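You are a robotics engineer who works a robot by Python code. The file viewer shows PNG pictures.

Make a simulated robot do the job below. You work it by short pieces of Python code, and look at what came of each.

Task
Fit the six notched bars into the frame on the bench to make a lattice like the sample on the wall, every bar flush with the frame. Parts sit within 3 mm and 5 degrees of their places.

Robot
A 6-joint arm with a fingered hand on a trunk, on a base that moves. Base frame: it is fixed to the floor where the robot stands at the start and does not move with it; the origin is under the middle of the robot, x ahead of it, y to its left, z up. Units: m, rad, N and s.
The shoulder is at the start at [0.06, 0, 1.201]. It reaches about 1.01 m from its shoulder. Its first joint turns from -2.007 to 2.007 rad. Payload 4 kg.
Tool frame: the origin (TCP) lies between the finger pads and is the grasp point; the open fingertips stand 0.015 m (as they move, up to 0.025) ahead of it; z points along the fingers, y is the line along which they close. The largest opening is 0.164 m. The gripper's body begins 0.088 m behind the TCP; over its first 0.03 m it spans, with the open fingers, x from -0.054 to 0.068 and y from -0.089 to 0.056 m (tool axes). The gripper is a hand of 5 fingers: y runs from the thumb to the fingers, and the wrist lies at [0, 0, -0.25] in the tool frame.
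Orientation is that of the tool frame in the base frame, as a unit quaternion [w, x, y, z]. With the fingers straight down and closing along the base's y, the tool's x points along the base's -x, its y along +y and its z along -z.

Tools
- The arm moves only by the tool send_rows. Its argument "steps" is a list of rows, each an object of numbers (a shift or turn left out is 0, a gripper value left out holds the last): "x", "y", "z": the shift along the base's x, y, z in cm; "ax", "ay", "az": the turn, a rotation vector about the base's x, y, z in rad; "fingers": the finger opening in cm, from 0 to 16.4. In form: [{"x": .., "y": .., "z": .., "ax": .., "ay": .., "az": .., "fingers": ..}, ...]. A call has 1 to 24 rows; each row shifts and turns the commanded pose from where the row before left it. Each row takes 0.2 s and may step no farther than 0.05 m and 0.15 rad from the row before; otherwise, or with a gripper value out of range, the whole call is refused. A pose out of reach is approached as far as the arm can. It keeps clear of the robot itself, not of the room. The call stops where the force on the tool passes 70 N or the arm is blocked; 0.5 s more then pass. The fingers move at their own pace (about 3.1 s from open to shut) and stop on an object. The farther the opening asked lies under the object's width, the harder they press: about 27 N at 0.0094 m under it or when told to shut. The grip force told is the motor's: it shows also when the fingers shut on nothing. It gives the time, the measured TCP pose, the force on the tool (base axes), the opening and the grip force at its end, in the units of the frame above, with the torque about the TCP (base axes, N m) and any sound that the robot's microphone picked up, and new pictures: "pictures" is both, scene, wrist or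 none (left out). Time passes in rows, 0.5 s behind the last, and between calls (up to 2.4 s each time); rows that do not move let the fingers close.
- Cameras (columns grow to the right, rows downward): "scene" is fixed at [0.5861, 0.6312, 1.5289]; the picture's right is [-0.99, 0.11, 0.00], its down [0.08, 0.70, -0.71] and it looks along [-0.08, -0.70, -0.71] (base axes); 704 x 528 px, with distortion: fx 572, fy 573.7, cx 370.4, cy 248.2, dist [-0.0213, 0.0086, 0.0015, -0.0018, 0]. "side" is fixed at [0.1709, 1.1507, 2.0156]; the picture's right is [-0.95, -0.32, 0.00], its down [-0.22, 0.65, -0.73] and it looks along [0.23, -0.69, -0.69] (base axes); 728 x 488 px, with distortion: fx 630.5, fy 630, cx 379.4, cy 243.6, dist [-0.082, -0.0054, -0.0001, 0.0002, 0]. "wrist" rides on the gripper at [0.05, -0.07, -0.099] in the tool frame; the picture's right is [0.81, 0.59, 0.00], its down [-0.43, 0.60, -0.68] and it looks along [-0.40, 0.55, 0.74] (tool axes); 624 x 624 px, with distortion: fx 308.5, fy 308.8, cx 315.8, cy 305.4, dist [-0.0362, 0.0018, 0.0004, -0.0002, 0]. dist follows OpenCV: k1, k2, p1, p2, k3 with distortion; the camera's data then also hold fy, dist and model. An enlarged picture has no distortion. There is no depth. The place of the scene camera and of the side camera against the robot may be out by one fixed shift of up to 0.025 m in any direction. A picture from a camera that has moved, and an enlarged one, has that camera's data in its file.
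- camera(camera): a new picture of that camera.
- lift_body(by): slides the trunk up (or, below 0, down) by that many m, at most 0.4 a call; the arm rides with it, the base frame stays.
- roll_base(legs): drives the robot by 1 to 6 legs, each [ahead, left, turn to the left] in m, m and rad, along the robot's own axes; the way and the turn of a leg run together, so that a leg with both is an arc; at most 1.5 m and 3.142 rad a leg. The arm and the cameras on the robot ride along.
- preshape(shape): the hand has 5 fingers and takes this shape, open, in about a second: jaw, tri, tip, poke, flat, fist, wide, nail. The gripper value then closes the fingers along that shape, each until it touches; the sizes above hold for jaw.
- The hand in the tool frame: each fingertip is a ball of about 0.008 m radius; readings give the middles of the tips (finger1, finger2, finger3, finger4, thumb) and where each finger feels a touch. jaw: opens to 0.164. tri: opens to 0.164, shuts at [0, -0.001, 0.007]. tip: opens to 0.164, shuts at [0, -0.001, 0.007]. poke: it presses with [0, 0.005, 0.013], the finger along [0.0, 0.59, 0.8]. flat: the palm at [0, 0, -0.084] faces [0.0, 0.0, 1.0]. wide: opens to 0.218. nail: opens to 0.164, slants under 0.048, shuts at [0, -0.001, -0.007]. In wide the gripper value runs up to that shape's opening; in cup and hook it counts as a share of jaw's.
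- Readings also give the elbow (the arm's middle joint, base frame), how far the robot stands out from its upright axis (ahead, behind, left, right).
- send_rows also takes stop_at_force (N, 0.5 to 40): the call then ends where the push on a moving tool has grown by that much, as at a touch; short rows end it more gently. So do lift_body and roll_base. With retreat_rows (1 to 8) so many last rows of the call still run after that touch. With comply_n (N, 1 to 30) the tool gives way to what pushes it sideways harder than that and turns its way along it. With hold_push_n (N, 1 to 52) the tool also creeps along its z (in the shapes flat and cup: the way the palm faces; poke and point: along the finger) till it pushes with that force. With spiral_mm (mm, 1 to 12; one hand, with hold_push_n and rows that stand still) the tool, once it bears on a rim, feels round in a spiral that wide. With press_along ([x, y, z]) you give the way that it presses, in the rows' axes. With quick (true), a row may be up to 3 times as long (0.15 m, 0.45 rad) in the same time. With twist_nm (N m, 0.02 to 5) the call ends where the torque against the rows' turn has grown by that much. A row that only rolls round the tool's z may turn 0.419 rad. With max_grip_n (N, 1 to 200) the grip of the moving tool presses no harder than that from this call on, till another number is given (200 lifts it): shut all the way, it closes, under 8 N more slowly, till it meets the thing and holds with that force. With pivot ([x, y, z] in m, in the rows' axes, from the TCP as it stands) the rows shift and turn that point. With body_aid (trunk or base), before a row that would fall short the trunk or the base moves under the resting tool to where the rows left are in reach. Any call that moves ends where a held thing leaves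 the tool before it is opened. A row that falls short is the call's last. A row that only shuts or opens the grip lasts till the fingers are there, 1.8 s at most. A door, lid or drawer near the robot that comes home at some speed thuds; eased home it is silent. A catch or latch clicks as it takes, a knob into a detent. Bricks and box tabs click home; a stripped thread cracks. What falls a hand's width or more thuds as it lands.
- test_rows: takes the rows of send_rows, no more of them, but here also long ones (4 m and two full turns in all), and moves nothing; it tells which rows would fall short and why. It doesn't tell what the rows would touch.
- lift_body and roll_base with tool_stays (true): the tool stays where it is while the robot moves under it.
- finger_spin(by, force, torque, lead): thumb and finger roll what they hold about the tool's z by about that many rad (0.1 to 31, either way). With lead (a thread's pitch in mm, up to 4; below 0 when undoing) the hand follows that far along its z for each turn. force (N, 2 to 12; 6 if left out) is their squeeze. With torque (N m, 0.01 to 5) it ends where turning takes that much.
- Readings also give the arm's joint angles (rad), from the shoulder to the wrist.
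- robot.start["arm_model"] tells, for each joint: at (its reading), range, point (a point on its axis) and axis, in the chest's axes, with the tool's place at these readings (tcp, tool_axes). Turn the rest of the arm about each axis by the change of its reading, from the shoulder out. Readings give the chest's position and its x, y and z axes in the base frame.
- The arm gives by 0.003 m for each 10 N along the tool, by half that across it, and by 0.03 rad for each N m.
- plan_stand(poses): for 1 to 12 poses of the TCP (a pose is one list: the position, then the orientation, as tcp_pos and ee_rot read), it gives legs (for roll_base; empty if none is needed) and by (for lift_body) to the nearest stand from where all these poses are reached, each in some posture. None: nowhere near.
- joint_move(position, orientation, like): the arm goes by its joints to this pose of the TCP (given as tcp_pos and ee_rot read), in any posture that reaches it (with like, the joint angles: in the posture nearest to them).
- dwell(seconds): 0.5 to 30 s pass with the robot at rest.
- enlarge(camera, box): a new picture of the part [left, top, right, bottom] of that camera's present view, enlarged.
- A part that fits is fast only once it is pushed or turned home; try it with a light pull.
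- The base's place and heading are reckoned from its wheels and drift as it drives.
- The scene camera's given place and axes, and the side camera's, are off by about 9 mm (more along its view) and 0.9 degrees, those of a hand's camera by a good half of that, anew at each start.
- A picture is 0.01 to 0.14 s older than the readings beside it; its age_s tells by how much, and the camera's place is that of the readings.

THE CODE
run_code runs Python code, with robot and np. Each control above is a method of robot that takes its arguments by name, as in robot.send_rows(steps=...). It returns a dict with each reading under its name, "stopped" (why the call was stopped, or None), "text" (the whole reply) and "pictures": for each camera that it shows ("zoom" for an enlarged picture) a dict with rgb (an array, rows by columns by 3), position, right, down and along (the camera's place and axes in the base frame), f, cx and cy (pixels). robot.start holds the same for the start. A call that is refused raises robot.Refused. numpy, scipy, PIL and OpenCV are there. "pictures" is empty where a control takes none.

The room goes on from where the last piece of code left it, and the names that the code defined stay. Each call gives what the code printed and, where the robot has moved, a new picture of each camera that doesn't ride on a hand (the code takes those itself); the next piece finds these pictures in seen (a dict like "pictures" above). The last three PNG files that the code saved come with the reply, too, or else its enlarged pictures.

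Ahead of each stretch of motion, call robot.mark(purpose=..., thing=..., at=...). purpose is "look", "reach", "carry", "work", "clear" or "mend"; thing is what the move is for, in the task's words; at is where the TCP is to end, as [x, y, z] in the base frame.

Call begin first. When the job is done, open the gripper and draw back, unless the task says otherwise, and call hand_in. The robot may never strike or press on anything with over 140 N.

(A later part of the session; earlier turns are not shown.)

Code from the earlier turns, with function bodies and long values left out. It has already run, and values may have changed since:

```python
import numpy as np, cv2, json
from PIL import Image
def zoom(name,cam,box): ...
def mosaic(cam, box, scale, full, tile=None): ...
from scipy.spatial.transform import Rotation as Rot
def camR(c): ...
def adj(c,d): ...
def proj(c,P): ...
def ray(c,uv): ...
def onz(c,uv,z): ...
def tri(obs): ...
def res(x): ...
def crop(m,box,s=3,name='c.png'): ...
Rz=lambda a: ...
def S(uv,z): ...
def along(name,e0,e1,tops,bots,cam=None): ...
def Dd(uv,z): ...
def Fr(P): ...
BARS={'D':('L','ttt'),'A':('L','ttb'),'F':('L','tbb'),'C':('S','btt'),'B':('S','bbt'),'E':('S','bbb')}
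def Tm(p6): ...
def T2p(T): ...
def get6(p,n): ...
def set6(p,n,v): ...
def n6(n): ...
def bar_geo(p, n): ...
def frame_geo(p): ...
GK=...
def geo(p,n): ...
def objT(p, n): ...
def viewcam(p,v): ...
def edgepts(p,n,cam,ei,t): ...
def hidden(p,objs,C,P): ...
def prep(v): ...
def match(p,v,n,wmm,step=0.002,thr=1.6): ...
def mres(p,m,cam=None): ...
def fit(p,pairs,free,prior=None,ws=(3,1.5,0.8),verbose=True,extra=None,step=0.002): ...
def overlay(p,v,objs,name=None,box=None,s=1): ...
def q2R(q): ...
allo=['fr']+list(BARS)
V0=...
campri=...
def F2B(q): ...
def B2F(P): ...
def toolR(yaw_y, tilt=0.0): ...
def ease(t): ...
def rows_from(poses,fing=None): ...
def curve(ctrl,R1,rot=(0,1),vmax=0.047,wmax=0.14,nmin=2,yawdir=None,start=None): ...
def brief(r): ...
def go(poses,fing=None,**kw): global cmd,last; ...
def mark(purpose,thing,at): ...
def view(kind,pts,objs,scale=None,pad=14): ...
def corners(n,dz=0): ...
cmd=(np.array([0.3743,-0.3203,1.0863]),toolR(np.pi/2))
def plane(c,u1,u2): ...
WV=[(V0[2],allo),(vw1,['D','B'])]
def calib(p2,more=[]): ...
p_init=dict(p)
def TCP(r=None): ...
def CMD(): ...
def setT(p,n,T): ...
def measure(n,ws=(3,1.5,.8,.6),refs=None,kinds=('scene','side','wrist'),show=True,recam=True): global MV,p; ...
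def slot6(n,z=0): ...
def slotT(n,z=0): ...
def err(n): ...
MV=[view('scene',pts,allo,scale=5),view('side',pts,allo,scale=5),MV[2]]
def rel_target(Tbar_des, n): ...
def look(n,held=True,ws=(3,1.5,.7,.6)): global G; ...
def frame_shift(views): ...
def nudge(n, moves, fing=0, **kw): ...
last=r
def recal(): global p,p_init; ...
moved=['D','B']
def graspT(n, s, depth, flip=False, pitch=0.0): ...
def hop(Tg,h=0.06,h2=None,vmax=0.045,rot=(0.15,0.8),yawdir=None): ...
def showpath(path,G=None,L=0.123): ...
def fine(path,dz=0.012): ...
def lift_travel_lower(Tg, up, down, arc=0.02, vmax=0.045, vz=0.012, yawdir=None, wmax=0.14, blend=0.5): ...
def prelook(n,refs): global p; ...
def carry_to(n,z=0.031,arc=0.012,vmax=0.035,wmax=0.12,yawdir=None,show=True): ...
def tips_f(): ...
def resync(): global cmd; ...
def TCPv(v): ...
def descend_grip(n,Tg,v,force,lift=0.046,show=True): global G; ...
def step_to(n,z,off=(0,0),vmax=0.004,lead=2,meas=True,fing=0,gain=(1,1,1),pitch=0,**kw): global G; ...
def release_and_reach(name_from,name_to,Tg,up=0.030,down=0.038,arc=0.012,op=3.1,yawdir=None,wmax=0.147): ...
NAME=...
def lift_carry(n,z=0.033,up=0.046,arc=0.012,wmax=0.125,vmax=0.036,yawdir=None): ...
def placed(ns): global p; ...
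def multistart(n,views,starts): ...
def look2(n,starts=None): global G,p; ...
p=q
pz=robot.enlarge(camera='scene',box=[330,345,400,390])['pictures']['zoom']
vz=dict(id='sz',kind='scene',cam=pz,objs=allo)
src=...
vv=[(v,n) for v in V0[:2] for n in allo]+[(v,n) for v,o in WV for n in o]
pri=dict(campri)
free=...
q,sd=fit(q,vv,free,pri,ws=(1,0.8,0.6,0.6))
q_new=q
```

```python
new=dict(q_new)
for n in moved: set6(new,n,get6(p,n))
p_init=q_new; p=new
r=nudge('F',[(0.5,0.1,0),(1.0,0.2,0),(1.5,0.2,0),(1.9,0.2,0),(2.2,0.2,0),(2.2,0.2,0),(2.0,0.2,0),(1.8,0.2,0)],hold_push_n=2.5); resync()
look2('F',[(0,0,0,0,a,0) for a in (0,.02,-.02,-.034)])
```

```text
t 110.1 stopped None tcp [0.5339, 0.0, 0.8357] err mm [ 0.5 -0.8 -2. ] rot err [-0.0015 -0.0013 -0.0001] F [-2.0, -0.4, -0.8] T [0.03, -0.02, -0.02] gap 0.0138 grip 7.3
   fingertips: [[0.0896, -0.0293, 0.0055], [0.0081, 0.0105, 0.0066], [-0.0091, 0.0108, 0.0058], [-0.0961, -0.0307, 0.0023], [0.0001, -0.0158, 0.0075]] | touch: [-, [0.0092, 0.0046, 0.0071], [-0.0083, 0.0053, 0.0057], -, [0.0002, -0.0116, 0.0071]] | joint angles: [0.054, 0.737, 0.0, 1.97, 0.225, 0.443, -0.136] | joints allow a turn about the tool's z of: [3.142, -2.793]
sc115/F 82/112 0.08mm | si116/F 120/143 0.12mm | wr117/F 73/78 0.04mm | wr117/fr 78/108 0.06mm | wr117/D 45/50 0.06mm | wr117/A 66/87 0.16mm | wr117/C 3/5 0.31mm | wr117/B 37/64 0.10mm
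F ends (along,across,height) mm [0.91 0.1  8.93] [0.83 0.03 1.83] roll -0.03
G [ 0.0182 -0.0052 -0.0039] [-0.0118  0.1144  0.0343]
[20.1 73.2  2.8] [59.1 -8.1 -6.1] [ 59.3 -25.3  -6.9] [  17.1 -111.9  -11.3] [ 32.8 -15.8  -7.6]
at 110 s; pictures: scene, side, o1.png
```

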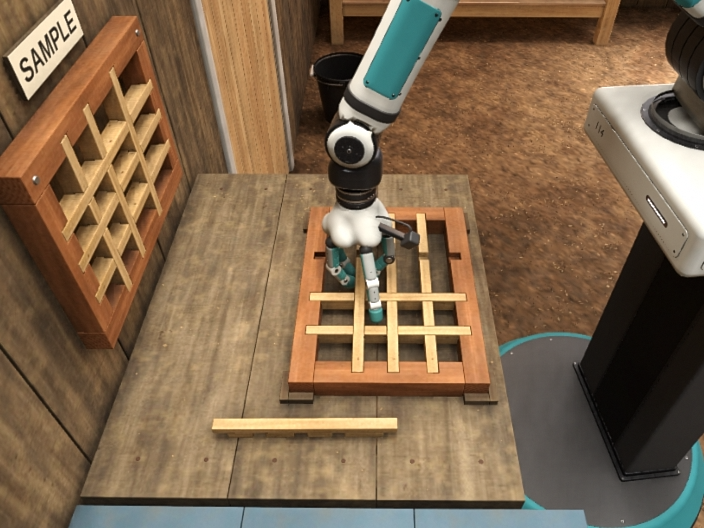

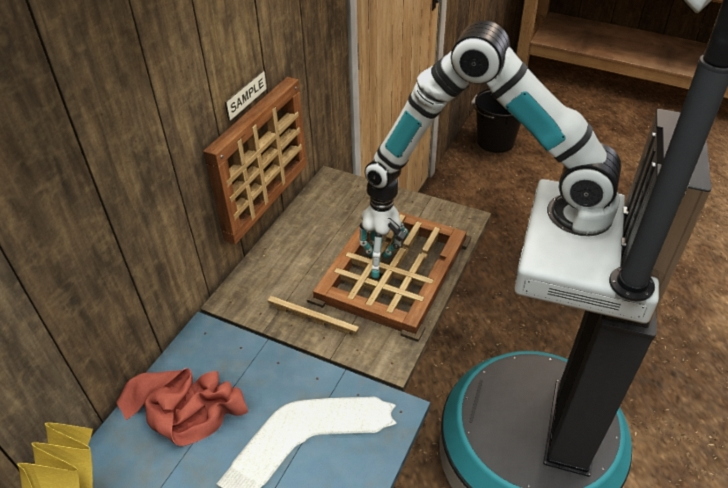

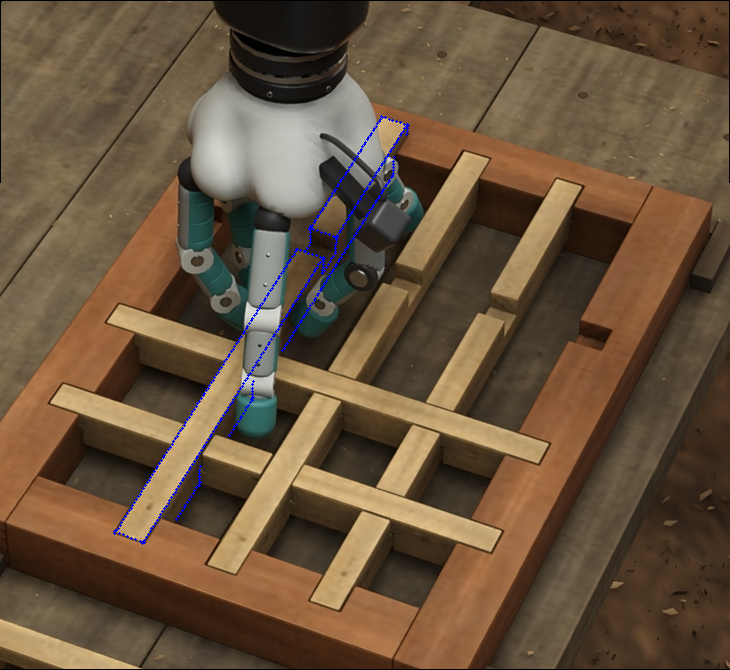

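```python
r=nudge('F',[(0,0.2,-1.5),(0,0.4,-3),(0,0.5,-4.5),(0,0.5,-5.5)],stop_at_force=4)
mark('clear',NAME['F'],cmd[0]+[0,0,0.03])
r=go([cmd],2.8)
set6(p,'F',slot6('F',0.0004))
T=measure('F',ws=(4,2,1,.6),show=False); err('F'); tips_f()
Image.fromarray(overlay(p,MV[1],['F'])).save('o1.png')
```

```text
t 111.2 stopped None tcp [0.5336, -0.0003, 0.8314] err mm [ 0.2 -0.4  1.2] rot err [ 0.0013 -0.0015 -0.0001] F [-0.9, -1.7, 2.3] T [0.02, -0.02, -0.03] gap 0.014 grip 7.4
   fingertips: [[0.0896, -0.0293, 0.0055], [0.0081, 0.0105, 0.0066], [-0.0092, 0.0125, 0.0072], [-0.0961, -0.0307, 0.0023], [0.0001, -0.0158, 0.0075]] | touch: [-, [0.0086, 0.0057, 0.0066], [-0.0091, 0.0058, 0.0066], -, [0.0006, -0.0103, 0.0057]] | joint angles: [0.052, 0.745, 0.0, 1.969, 0.23, 0.436, -0.14] | joints allow a turn about the tool's z of: [3.142, -2.793]
t 112.7 stopped None tcp [0.5333, -0.0007, 0.8302] err mm [-0.1 -0.8 -0. ] rot err [0. 0. 0.] F [0.4, 0.0, 0.1] T [-0.07, 0.0, 0.0] gap 0.027 grip 0.1
   mean force: [-0.06, -0.72, 0.5] | fingertips: [[0.1128, -0.0353, -0.0101], [0.0132, 0.0184, 0.0068], [-0.0135, 0.0174, 0.0072], [-0.1074, -0.0358, -0.0064], [0.0008, -0.0217, 0.0067]] | joint angles: [0.052, 0.747, 0.0, 1.97, 0.229, 0.435, -0.141] | joints allow a turn about the tool's z of: [3.142, -2.793]
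sc118/F 82/118 0.08mm | si119/F 142/152 0.12mm | wr120/F 81/106 0.04mm | wr120/fr 84/115 0.09mm | wr120/D 44/46 0.05mm | wr120/A 55/73 0.11mm | wr120/C 3/12 0.10mm | wr120/B 44/72 0.15mm
F pose mm/mrad [  43.76    1.71    1.5    -1.35   -1.64 1571.84] sd [0.12 0.33 0.29 7.37 1.88 1.04]
wrist dev [ 0.2 -0.8  1.3  1.5  0.7  0.1]
F ends (along,across,height) mm [1.73 0.03 1.22] [1.73 0.38 1.78] roll -0.001
[13.8 94.2 15.1] [ 66.6  -3.8 -11.4] [ 65.3 -30.4 -14.3] [  11.4 -124.7   -9.2] [ 26.4 -15.9 -12.2]
at 113 s; pictures: scene, side, o1.png
```

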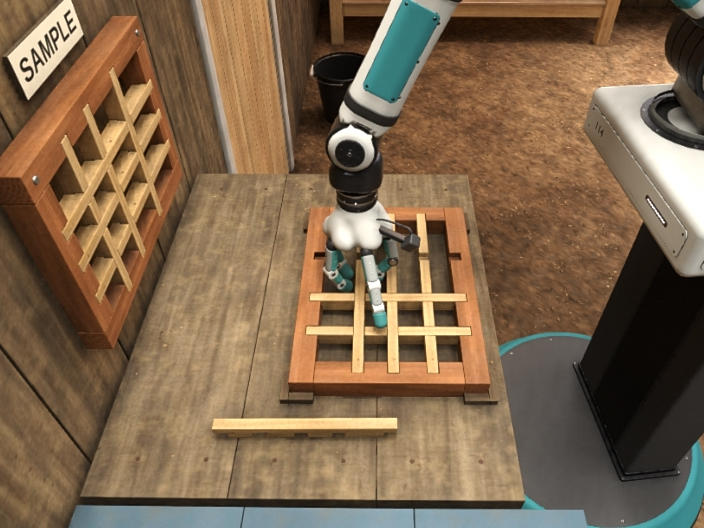

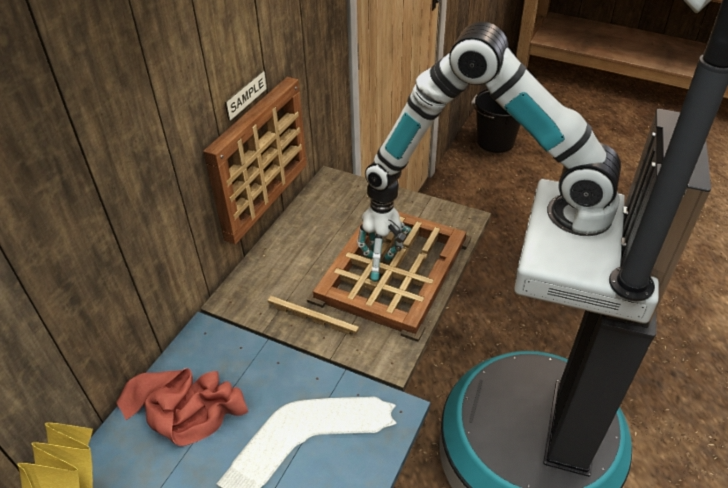

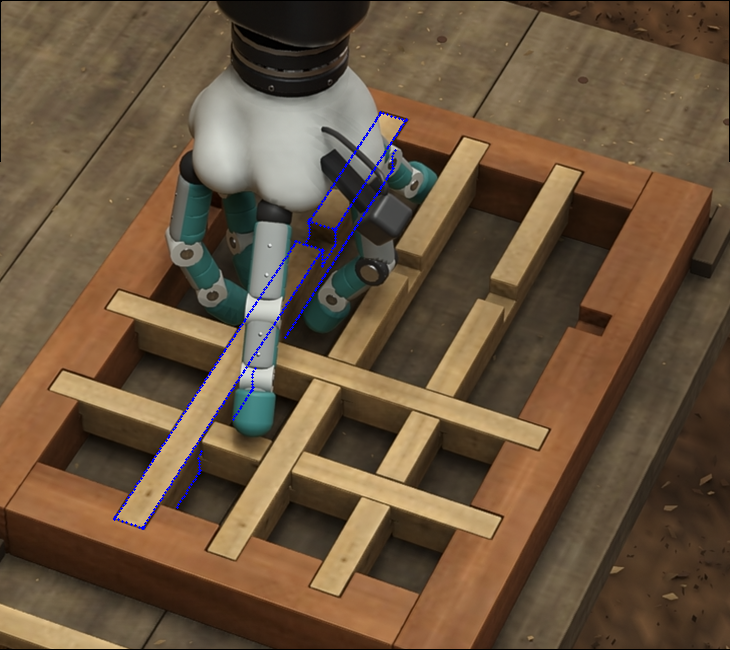

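```python
set6(p,'F',[0.044,0.0005,0.0004,0,0,np.pi/2])
Tg=graspT('E',0.019,0.0075,flip=True,pitch=np.radians(-4))
path=lift_travel_lower(Tg,0.036,0.036,arc=0.010,yawdir=-1,wmax=0.148,vz=0.018); print(len(path)); showpath(path)
print(robot.test_rows(steps=rows_from(path[:24],3.0))['text'])
```

```text
20
[ 48.1 -16.7   3.3]
[ 48.1 -16.7  21.3]
[ 48.6 -14.   30.6]
[50.  -6.  31.6]
[52.4  7.5 33. ]
[55.8 26.4 34.7]
[60.  50.  36.2]
[64.3 74.3 36.9]
[68.7 98.7 37. ]
[ 73.  123.1  36.3]
[ 77.4 147.4  34.9]
[ 81.7 171.6  32.7]
[ 85.9 195.2  30. ]
[ 89.2 213.9  27.3]
[ 91.6 227.3  25.1]
[ 93.1 235.3  23.7]
[ 93.5 238.   17.9]
[ 93.5 238.    5.2]
[ 93.5 238.   -7.5]
[ 93.5 238.  -12.8]
every row is in reach
fingertips at the last pose, as now bent (base frame): [[0.723, 0.272, 0.826], [0.618, 0.229, 0.815], [0.592, 0.231, 0.817], [0.504, 0.295, 0.837], [0.609, 0.27, 0.816]]
at 113 s; pictures: scene, side
```

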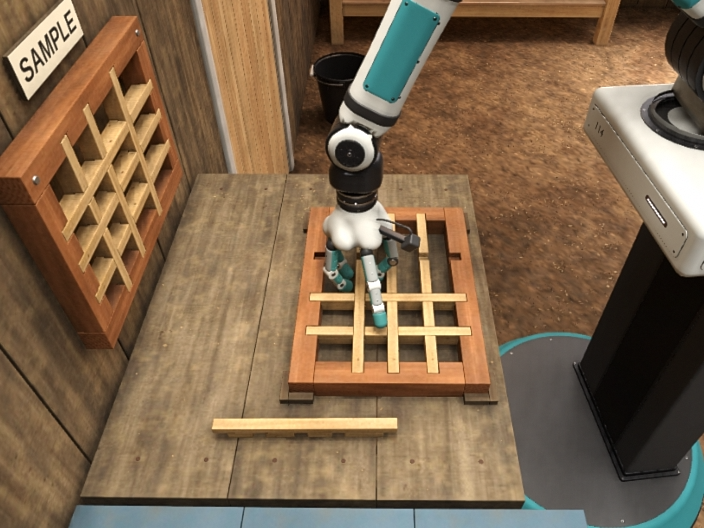

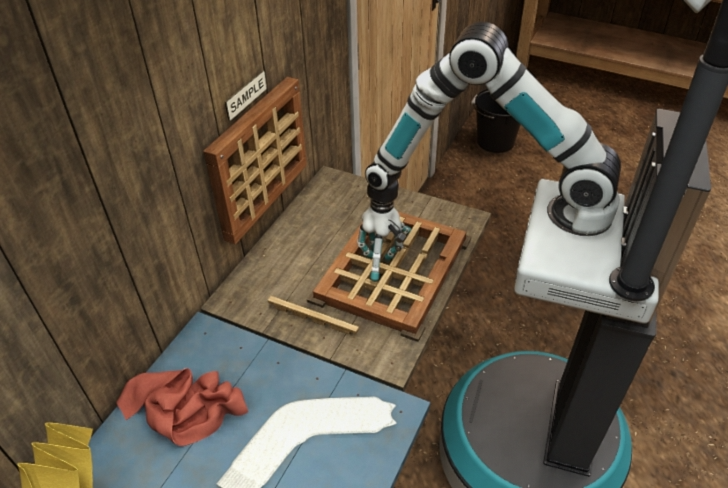

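```python
vs=[view(kd,corners('E'),allo,scale=5) for kd in ('scene','side')]
q,sd=fit(p,[(v,'E') for v in vs],['E.x','E.y','E.rz'],ws=(3,1.5,.7)); print(np.round((get6(q,'E')-get6(p,'E'))*1000,2)); p=q; moved.append('E')
Tg=graspT('E',0.019,0.0075,flip=True,pitch=np.radians(-4))
path=lift_travel_lower(Tg,0.036,0.036,arc=0.010,yawdir=-1,wmax=0.148,vz=0.012); print(len(path))
mark('reach',NAME['E'],Tg[:3,3])
r=go(path,[2.8]*3+[3.2]*(len(path)-3))
v,Tv=prelook('E',['fr'])
```

```text
sc121/E 190/211 0.05mm | si122/E 206/227 0.08mm
[ 0.11 -0.    0.    0.    0.    0.21]
22
t 117.6 stopped None tcp [0.6075, 0.2476, 0.8229] err mm [ 0.  -0.3 -0.1] rot err [ 0.0025 -0.006   0.0004] F [-0.3, -1.2, 0.3] T [-0.03, -0.02, -0.02] gap 0.0308 grip 0.1
   fingertips: [[0.1122, -0.0364, -0.0113], [0.014, 0.0187, 0.0063], [-0.0138, 0.0207, 0.0069], [-0.1132, -0.0369, -0.0111], [0.0005, -0.0245, 0.0069]] | joint angles: [-0.41, 1.009, 0.0, 1.422, 0.049, 0.764, 2.044] | joints allow a turn about the tool's z of: [0.873, -5.061]
wr123/E 100/147 0.07mm | wr123/fr 131/314 0.18mm
wrist dev [-1.3  0.   1.5  0.3 -1.4  0.6]
[-93.  -34.1   4.3] [ 6.  21.1 -7.3] [33.8 23.1 -6.1] [131.9 -34.3  18.3] [ 19.6 -22.1  -6.9]
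at 118 s; pictures: scene, side, w.png
```

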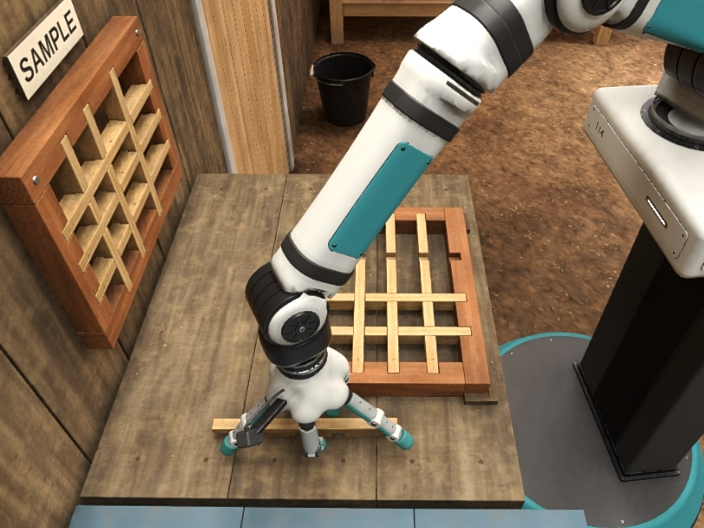

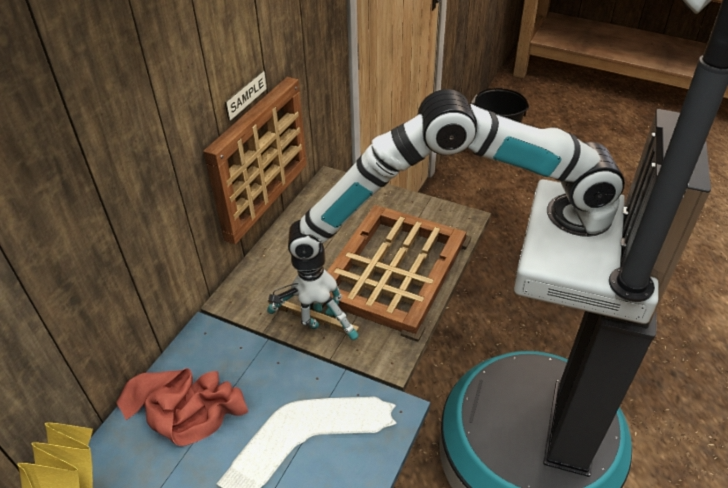

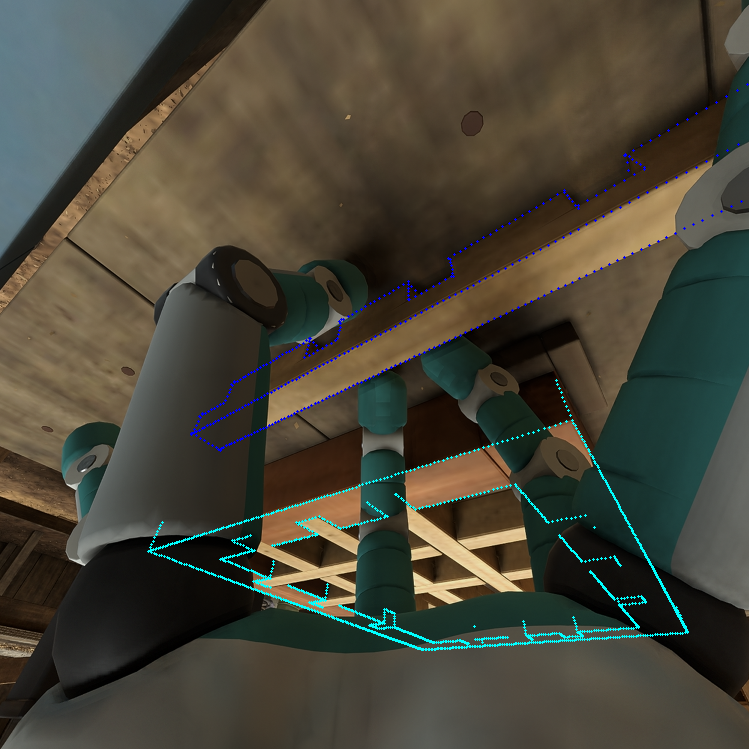

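```python
Tb=objT(p,'E'); P=cmd[0]+Tb[:3,:3]@[-0.0005,0,-0.0011]
r=go([(P,cmd[1])]*2,[2.6,0],max_grip_n=7)
G=np.linalg.inv(TCP())@objT(p,'E'); look('E')
for t in last['fingertips']: print(np.round((np.linalg.inv(objT(p,'E'))@TCPv(MV[2])@np.r_[t,1])[:3]*1000,1),end=' ')
path=lift_carry('E',z=0.035,up=0.049,wmax=0.21,yawdir=1)
print(robot.test_rows(steps=rows_from(path[:24],0))['text'])
```

```text
t 119.1 stopped None tcp [0.6084, 0.2481, 0.8219] err mm [ 0.4  0.2 -0. ] rot err [ 0.0025 -0.006   0.0004] F [0.0, -0.1, 0.2] T [0.01, 0.0, 0.01] gap 0.0151 grip 6.9
   fingertips: [[0.1081, -0.0347, -0.0061], [0.0076, 0.012, 0.0062], [-0.0086, 0.0125, 0.0057], [-0.1081, -0.0349, -0.0074], [-0.0004, -0.0162, 0.0057]] | touch: [-, [0.0083, 0.0065, 0.007], [-0.0073, 0.0056, 0.0064], -, [-0.0003, -0.0093, 0.0057]] | joint angles: [-0.408, 1.014, 0.0, 1.417, 0.049, 0.764, 2.044] | joints allow a turn about the tool's z of: [0.873, -5.061]
sc124/E 99/114 0.07mm | si125/E 77/87 0.10mm | wr126/E 71/92 0.05mm | wr126/fr 107/273 0.21mm | wr126/D 44/56 0.27mm | wr126/A 49/82 0.36mm | wr126/F 65/74 0.11mm | wr126/C 88/101 0.30mm | wr126/B 70/100 0.07mm
E pose mm/mrad [  111.8    241.58   -10.84    25.97    -1.01 -3130.34] sd [ 0.2   0.29  0.48 11.24  4.99  2.89]
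wrist dev [-0.4 -0.6  0.  -1.3 -3.9  0.4]
E ends (along,across,height) mm [358.17 302.69 -10.96] [-134.6   299.92  -10.71] roll 0.026
G [ 0.017  -0.0031 -0.0042] [-0.0038  0.063  -0.0289]
[-90.9 -31.2  -2.7] [ 10.   15.6 -10.3] [26.1 16.1 -8.9] [124.8 -30.5  11.4] [ 18.  -12.6  -8.6] 24
[234.4 241.9 -32.4] [-11.9 239.3 -30.8]
[234.4 241.9 -23.5] [-11.9 239.3 -21.8]
[234.4 241.9 -11.2] [-11.9 239.3  -9.6]
[234.4 241.9   1. ] [-11.9 239.3   2.7]
[233.8 244.1  10.5] [-12.4 234.7  12.2]
[231.4 250.3  15. ] [-13.3 221.   17. ]
[225.2 260.2  16.4] [-13.2 198.1  18.9]
[212.5 272.6  17.9] [-10.1 166.9  21. ]
[192.8 281.2  19.3] [ -3.4 132.2  22.9]
[167.7 282.5  20.5] [ 6.  96.5 24.6]
[138.2 277.4  21.5] [18.  62.3 25.8]
[105.9 267.1  22.1] [32.3 32.  26.6]
[ 72.  251.1  22.6] [48.   5.9 27. ]
[ 37.6 229.1  22.7] [ 64.3 -15.8  27. ]
[  4.  201.3  22.7] [ 80.2 -33.   26.7]
[-27.7 167.9  22.4] [ 94.8 -45.9  26. ]
[-56.3 129.4  21.9] [107.3 -54.8  24.8]
[-80.9  86.6  20.9] [116.9 -60.3  23.2]
[-100.2   42.1   19.5] [123.5 -61.2  21.1]
[-112.6    1.2   17.9] [126.5 -58.3  18.8]
[-118.8  -29.8   15.9] [126.2 -56.4  16.3]
[-121.5  -49.7   13.8] [124.8 -56.4  13.9]
[-122.8  -58.5   11.9] [123.6 -58.5  11.9]
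[-123.2  -60.    11. ] [123.2 -60.   11. ]
every row is in reach
fingertips at the last pose, as now bent (base frame): [[0.387, -0.059, 0.869], [0.492, -0.024, 0.86], [0.508, -0.026, 0.862], [0.602, -0.083, 0.882], [0.497, -0.052, 0.862]]
at 119 s; pictures: scene, side, o1.png
```

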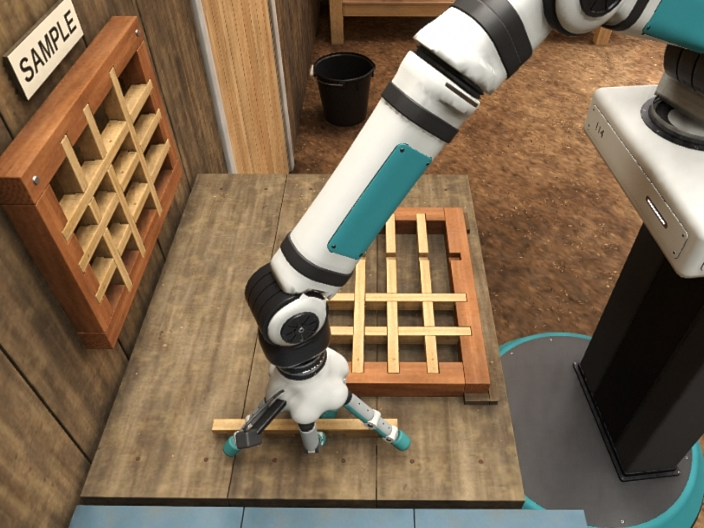

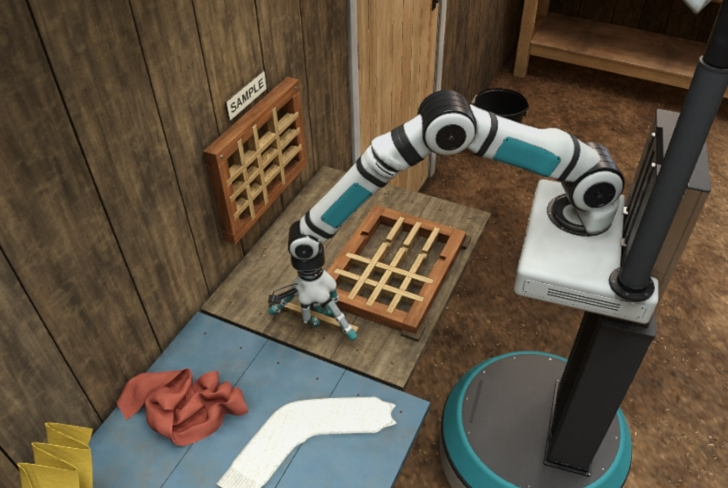

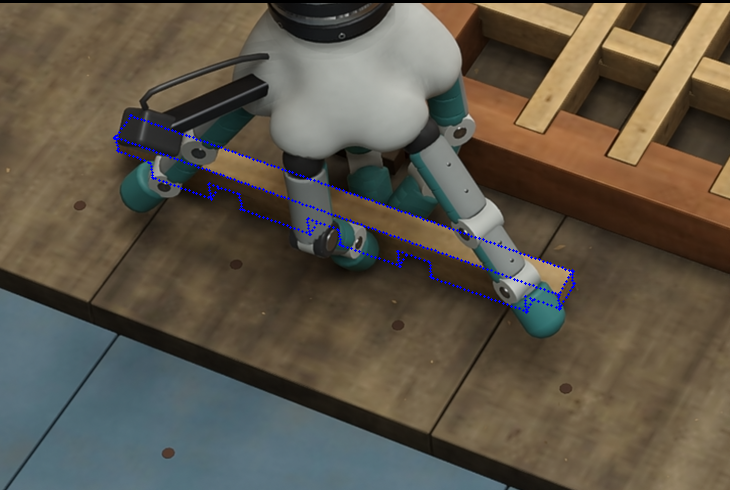

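```python
mark('carry',NAME['E'],(slotT('E')@np.linalg.inv(G))[:3,3])
r=go(path,0,quick=True)
if not r['stopped']:
    look2('E',[(0,0,0,0,a,b) for a in (0,-.02,-.04,.02) for b in (-.012,0,.012)]); placed(['D','A','F'])
```

```text
t 124.4 stopped None tcp [0.4985, -0.0362, 0.8674] err mm [ 0.3  0.2 -0.3] rot err [-0.0008  0.0051 -0.0037] F [-0.5, -0.4, -0.4] T [-0.01, -0.03, 0.04] gap 0.0138 grip 7.4
   fingertips: [[0.1001, -0.0335, -0.0001], [0.0076, 0.0115, 0.0071], [-0.0092, 0.0122, 0.0057], [-0.0955, -0.0309, 0.0029], [0.0002, -0.0167, 0.0072]] | touch: [-, [0.0082, 0.0053, 0.0069], [-0.0084, 0.006, 0.0064], -, [0.0001, -0.0104, 0.0077]] | joint angles: [0.065, 0.585, 0.0, 2.145, -0.098, 0.356, -1.431] | joints allow a turn about the tool's z of: [4.363, -1.571]
sc127/E 183/207 0.06mm | si128/E 192/224 0.16mm | wr129/E 86/98 0.08mm | wr129/fr 158/186 0.13mm | wr129/D 42/53 0.07mm | wr129/A 95/131 0.11mm | wr129/F 108/133 0.25mm | wr129/C 34/48 0.13mm | wr129/B 58/68 0.13mm
E ends (along,across,height) mm [-0.17  0.56 27.67] [-0.47  1.27 39.72] roll -0.021
G [ 0.0183 -0.0023 -0.0032] [ 0.0029  0.009  -0.0097]
[-82.5 -90.2  26.8] [ 10.4 -45.4  23.6] [ 27.1 -44.7  25.9] [113.  -87.7  35. ] [ 17.7 -73.6  24.8] 
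sc127/D 100/110 0.12mm | sc127/A 68/91 0.23mm | sc127/F 61/89 0.29mm | si128/D 151/169 0.10mm | si128/A 188/202 0.09mm | si128/F 141/157 0.14mm
D ends (along,across,height) mm [ 0.42 -0.4   0.42] [ 0.42 -0.26  0.45] roll 0.002
A ends (along,across,height) mm [0.42 0.4  0.64] [0.42 0.15 0.24] roll -0.0
F ends (along,across,height) mm [ 0.77 -0.2   0.4 ] [ 0.77 -0.29  0.4 ] roll 0.0
at 124 s; pictures: scene, side, o1.png
```

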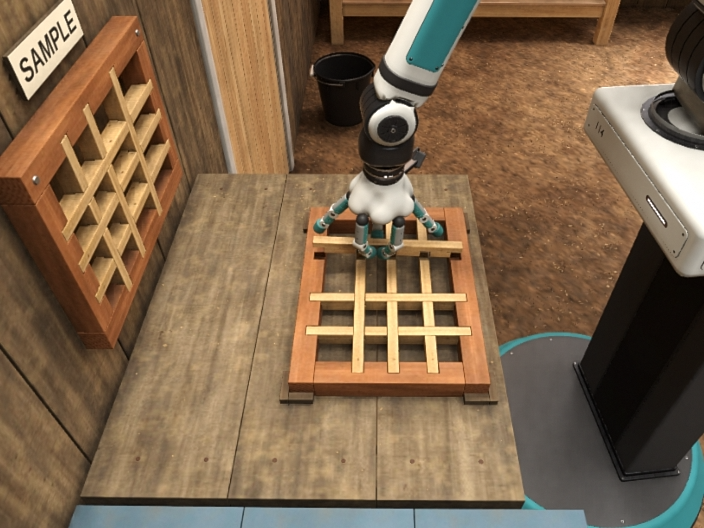

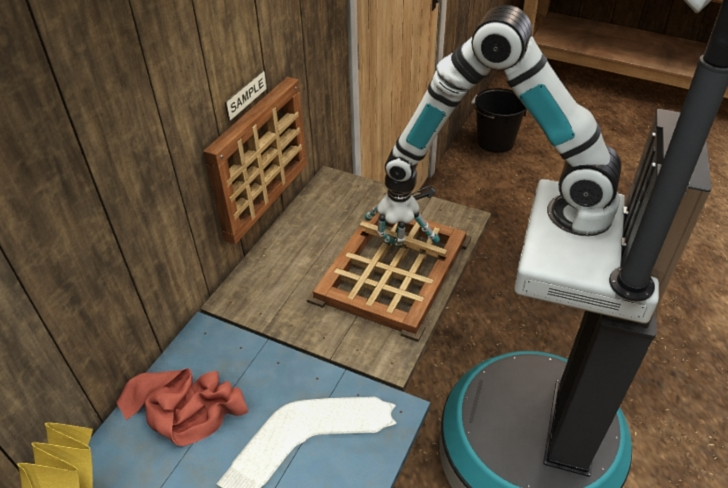

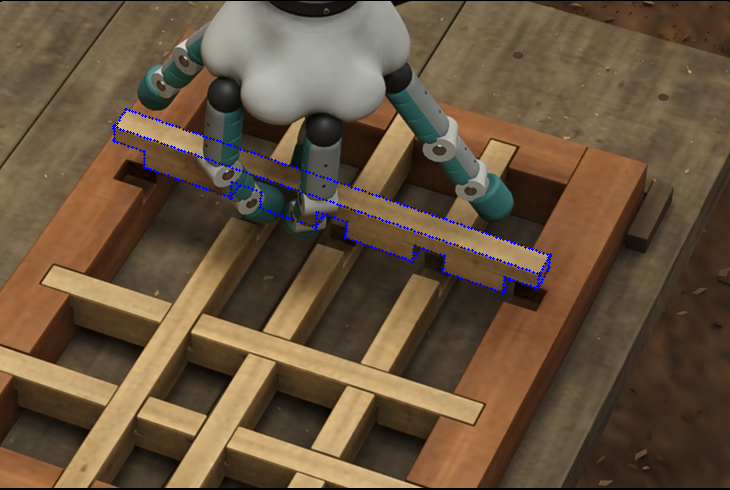

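```python
r=step_to('E',0.026,off=(0.0001,0.0003),gain=(0.5,0.85,0.8),vmax=0.003,lead=3,meas=False,max_grip_n=4.2)
look2('E',[(0,0,0,0,a,b) for a in (0,-.02,-.04) for b in (-.015,0,.015)])
```

```text
step mm [ 0.8  -0.98 -8.42] rot [ 0.015   0.0402 -0.0021]
t 126.0 stopped None tcp [0.5004, -0.0359, 0.8595] err mm [1.4 1.5 0.2] rot err [-0.0074  0.0105  0.    ] F [-0.8, 0.2, -0.7] T [0.03, 0.0, 0.0] gap 0.0139 grip 4.4
   fingertips: [[0.1001, -0.0317, -0.0001], [0.0081, 0.0119, 0.0072], [-0.0108, 0.012, 0.0054], [-0.0964, -0.0315, 0.0009], [0.0002, -0.0167, 0.0072]] | touch: [-, [0.0083, 0.0059, 0.0077], [-0.0103, 0.0062, 0.0067], -, [0.0, -0.0097, 0.0075]] | joint angles: [0.072, 0.625, 0.0, 2.101, -0.066, 0.403, -1.468] | joints allow a turn about the tool's z of: [4.363, -1.571]
sc130/E 171/192 0.07mm | si131/E 192/226 0.13mm | wr132/E 82/92 0.08mm | wr132/fr 151/171 0.11mm | wr132/D 53/61 0.06mm | wr132/A 88/116 0.08mm | wr132/F 109/129 0.09mm | wr132/C 35/44 0.12mm | wr132/B 55/66 0.11mm
E ends (along,across,height) mm [-0.15 -0.53 25.04] [-0.15  1.16 25.91] roll 0.001
G [ 0.0196 -0.0036 -0.0021] [ 0.0054  0.0081 -0.0284]
[-80.7 -88.   23.3] [ 11.4 -44.5  15.9] [ 30.2 -44.3  18. ] [115.8 -87.5  24.6] [ 19.3 -73.1  16.8]
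at 126 s; pictures: scene, side, o1.png
```

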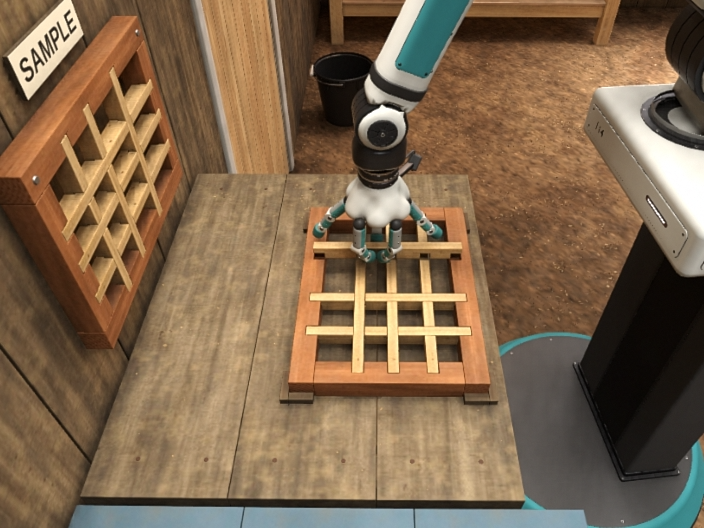

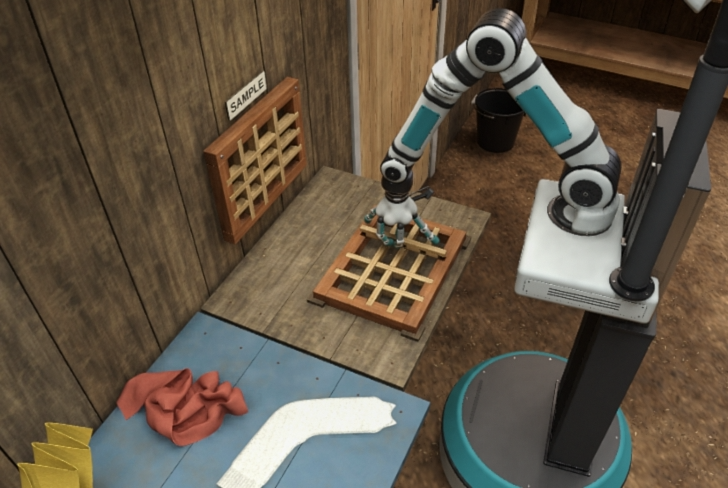

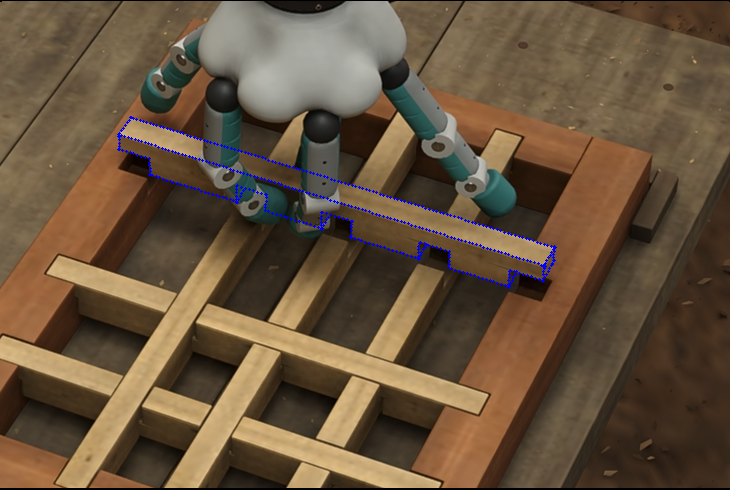

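```python
r=step_to('E',0.015,off=(0.0,0.0003),gain=(0.3,0.5,0.8),vmax=0.004,lead=2,meas=False)
look2('E',[(0,0,0,0,a,b) for a in (0,-.02) for b in (-.015,0,.015)])
overlay(p,MV[0],['E'],'o2.png',s=1.2);
```

```text
step mm [  0.19  -0.14 -10.51] rot [-0.0002  0.0018 -0.0055]
t 127.5 stopped None tcp [0.4998, -0.0386, 0.8485] err mm [ 0.6 -1.1 -0.3] rot err [-0.0051  0.0086 -0.0044] F [0.1, 0.6, -1.3] T [-0.01, -0.01, -0.04] gap 0.0139 grip 4.3
   fingertips: [[0.1001, -0.0317, -0.0001], [0.0081, 0.0119, 0.0072], [-0.0108, 0.012, 0.0054], [-0.0964, -0.0315, 0.0009], [0.0002, -0.0167, 0.0072]] | touch: [-, [0.0076, 0.0057, 0.0071], [-0.0104, 0.0054, 0.0074], -, [-0.0004, -0.0107, 0.0067]] | joint angles: [0.073, 0.654, 0.0, 2.091, -0.07, 0.386, -1.456] | joints allow a turn about the tool's z of: [4.363, -1.571]
sc133/E 167/178 0.05mm | si134/E 169/196 0.11mm | wr135/E 65/75 0.08mm | wr135/fr 137/173 0.10mm | wr135/D 31/37 0.04mm | wr135/A 67/96 0.22mm | wr135/F 114/128 0.05mm | wr135/C 31/43 0.17mm | wr135/B 53/63 0.13mm
E ends (along,across,height) mm [ 0.41 -0.42 14.89] [ 0.41 -1.38 14.29] roll -0.003
G [ 0.0186 -0.0022 -0.0022] [ 0.0047  0.014  -0.0225]
[-81.3 -89.8  12.3] [ 11.2 -47.1   5. ] [ 30.1 -47.2   7. ] [115.2 -91.3  13.6] [ 18.8 -75.8   5.8]
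at 127 s; pictures: scene, side, o1.png, o2.png
```

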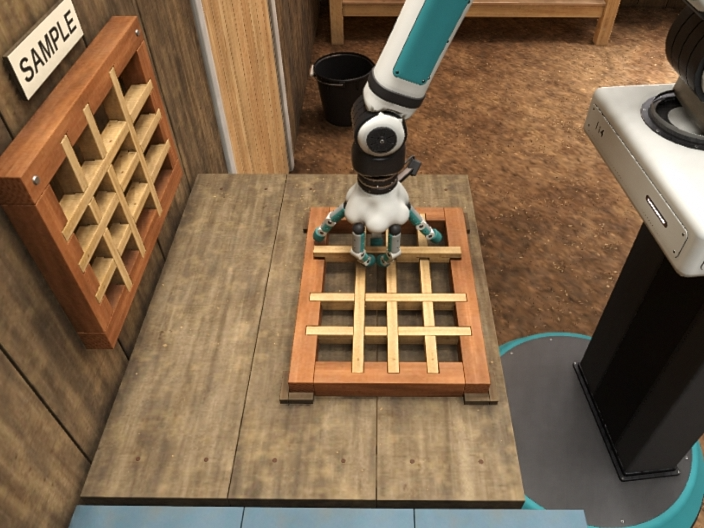

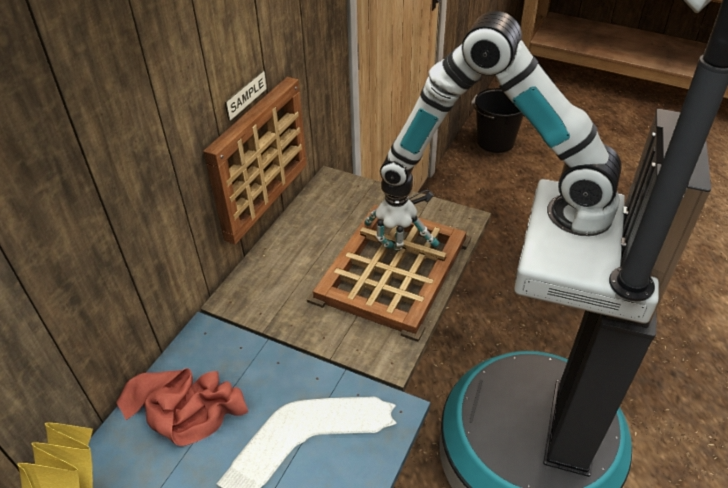

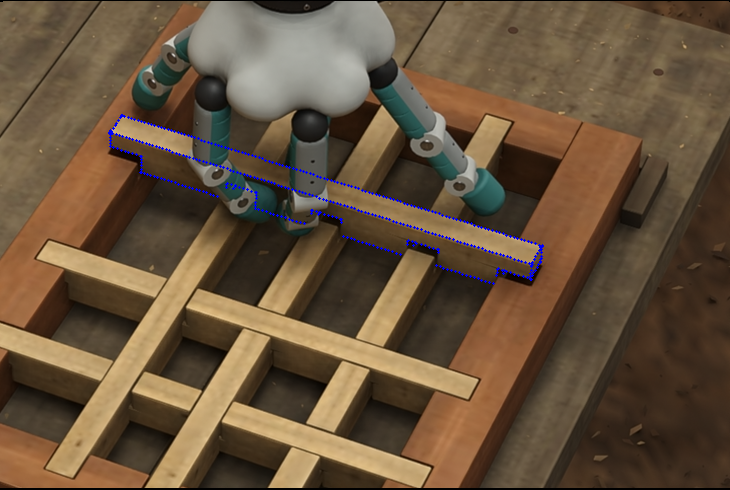

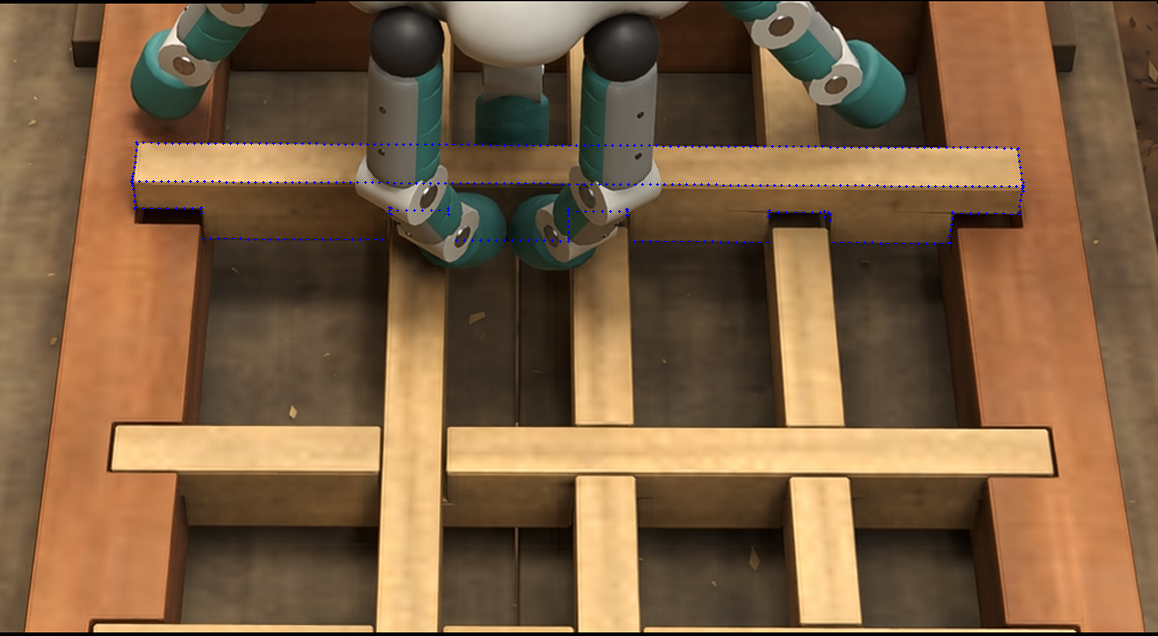

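```python
mark('work',NAME['E'],(slotT('E')@np.linalg.inv(G))[:3,3])
r=nudge('E',[(-0.3,0.6,0,.002),(-0.4,1.0,-0.3,.003),(-0.4,1.0,-1.5,.003),(-0.4,1.0,-3.2,.003),(-0.4,1.0,-5,.003),(-0.4,1.0,-6.5,.003)],stop_at_force=4)
look2('E',[(0,0,0,0,a,b) for a in (0,-.02,.02) for b in (-.012,0,.012)])
overlay(p,MV[0],['E'],'o2.png',s=1.2);
```

```text
t 129.3 stopped stopped in row 6: the force on the tool changed by as much as was asked; the commanded pose now lies on the row's line, as far along as the tool got tcp [0.4998, -0.0375, 0.8458] err mm [0. 0. 0.] rot err [0. 0. 0.] F [-0.3, 1.3, 0.6] T [-0.03, -0.01, 0.0] gap 0.0146 grip 4.4
   fingertips: [[0.1041, -0.0347, -0.0025], [0.0086, 0.012, 0.0068], [-0.0095, 0.0131, 0.0056], [-0.0964, -0.0315, 0.0009], [0.0002, -0.0167, 0.0072]] | touch: [-, [0.0082, 0.0056, 0.0067], [-0.0102, 0.0057, 0.0061], -, [0.0003, -0.0094, 0.0067]] | joint angles: [0.072, 0.66, 0.0, 2.091, -0.072, 0.379, -1.452] | joints allow a turn about the tool's z of: [4.363, -1.571] | stopped in row 6: the force on the tool changed by as much as was asked; the commanded pose now lies on the row's line, as far along as the tool got
sc136/E 154/172 0.09mm | si137/E 156/175 0.11mm | wr138/E 53/67 0.09mm | wr138/fr 135/177 0.08mm | wr138/D 36/42 0.04mm | wr138/A 66/98 0.26mm | wr138/F 115/134 0.07mm | wr138/C 32/44 0.17mm | wr138/B 56/67 0.10mm
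E ends (along,across,height) mm [-0.09 -1.93 12.12] [-0.12  2.1  11.93] roll -0.01
G [ 0.019  -0.0022 -0.0023] [ 0.025   0.0119 -0.015 ]
[-85.5 -91.6  12. ] [ 10.6 -45.9   2.7] [ 28.7 -45.    4. ] [115.1 -90.2  10.9] [ 18.7 -74.7   3.1]
at 129 s; pictures: scene, side, o1.png, o2.png
```

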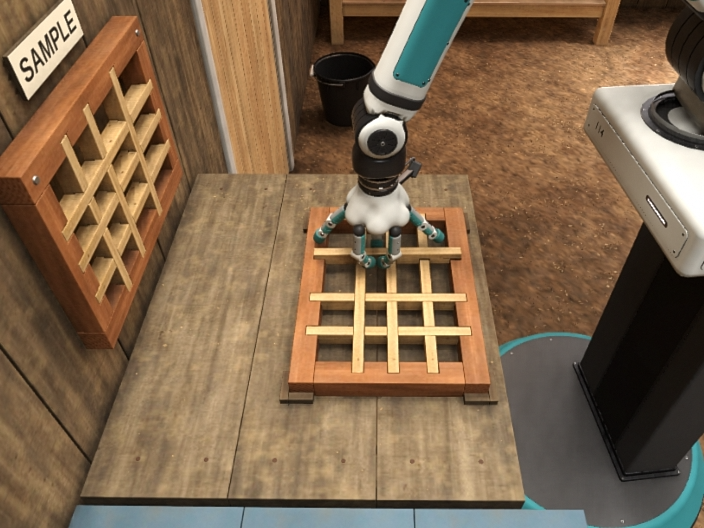

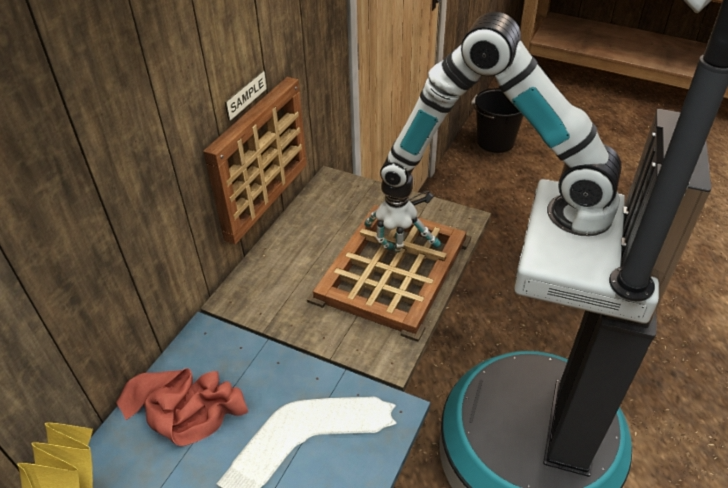

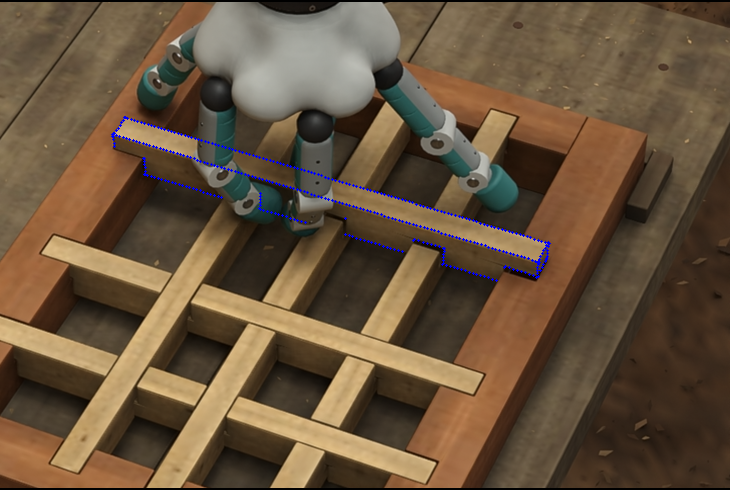

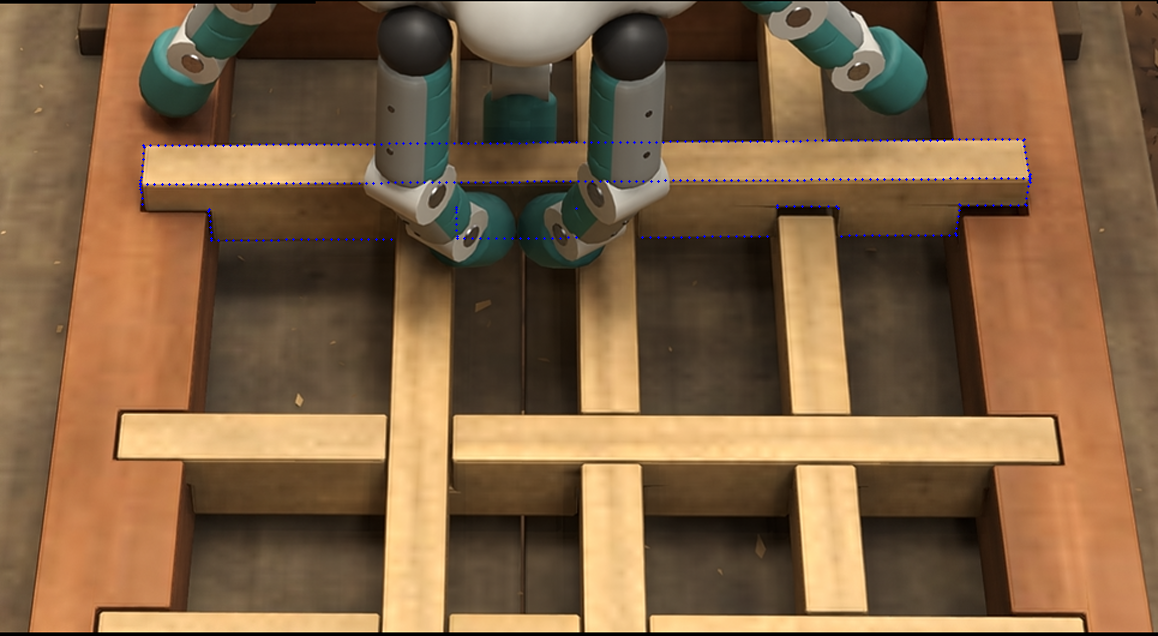

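```python
def nudge2(n,moves,fing=0,**kw):
    # cumulative (along, across, up in mm, yaw, pitch in rad); pitch>0 lowers the bar's +x end
    Rs=slotT(n)[:3,:3];P,R=cmd
    return go([(P+Rs@np.array(m[:3])/1000,Rz(m[3])@Rot.from_rotvec(Rs[:,1]*m[4]).as_matrix()@R) for m in moves],fing,**kw)
mark('mend',NAME['E'],cmd[0]+[0,0,0.007])
r=nudge2('E',[(0,0,2.5,-.002,-.006),(-0.1,0,5.2,-.006,-.022),(-0.2,0,7.2,-.009,-.036)])
look2('E',[(0,0,0,0,a,b) for a in (0,-.02,.02) for b in (-.015,0,.012)])
```

```text
t 130.2 stopped None tcp [0.5001, -0.0375, 0.8521] err mm [ 0.5 -0.  -0.9] rot err [-0.0021  0.0001  0.0074] F [0.7, -0.1, -1.2] T [0.01, -0.02, -0.01] gap 0.0146 grip 4.3
   fingertips: [[0.1041, -0.0347, -0.0025], [0.0086, 0.012, 0.0068], [-0.0095, 0.0131, 0.0056], [-0.0964, -0.0315, 0.0009], [0.0002, -0.0167, 0.0072]] | touch: [-, [0.0075, 0.0062, 0.0067], [-0.0099, 0.0062, 0.0066], -, [0.0003, -0.0102, 0.0068]] | joint angles: [0.068, 0.63, 0.0, 2.124, -0.089, 0.342, -1.429] | joints allow a turn about the tool's z of: [4.363, -1.571]
sc139/E 173/193 0.07mm | si140/E 170/194 0.11mm | wr141/E 80/94 0.08mm | wr141/fr 139/173 0.10mm | wr141/D 39/48 0.17mm | wr141/A 94/120 0.30mm | wr141/F 93/123 0.15mm | wr141/C 31/39 0.16mm | wr141/B 58/67 0.14mm
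E ends (along,across,height) mm [-0.15 -1.23 12.21] [-0.46  3.52 23.68] roll -0.014
G [ 0.02   -0.0012 -0.0027] [ 0.0293  0.0005 -0.0145]
[-85.2 -91.4  14.6] [ 11.1 -45.9   8.6] [ 29.2 -45.   10.7] [115.2 -90.3  20.7] [ 19.2 -74.7   9.4]
at 130 s; pictures: scene, side, o1.png
```

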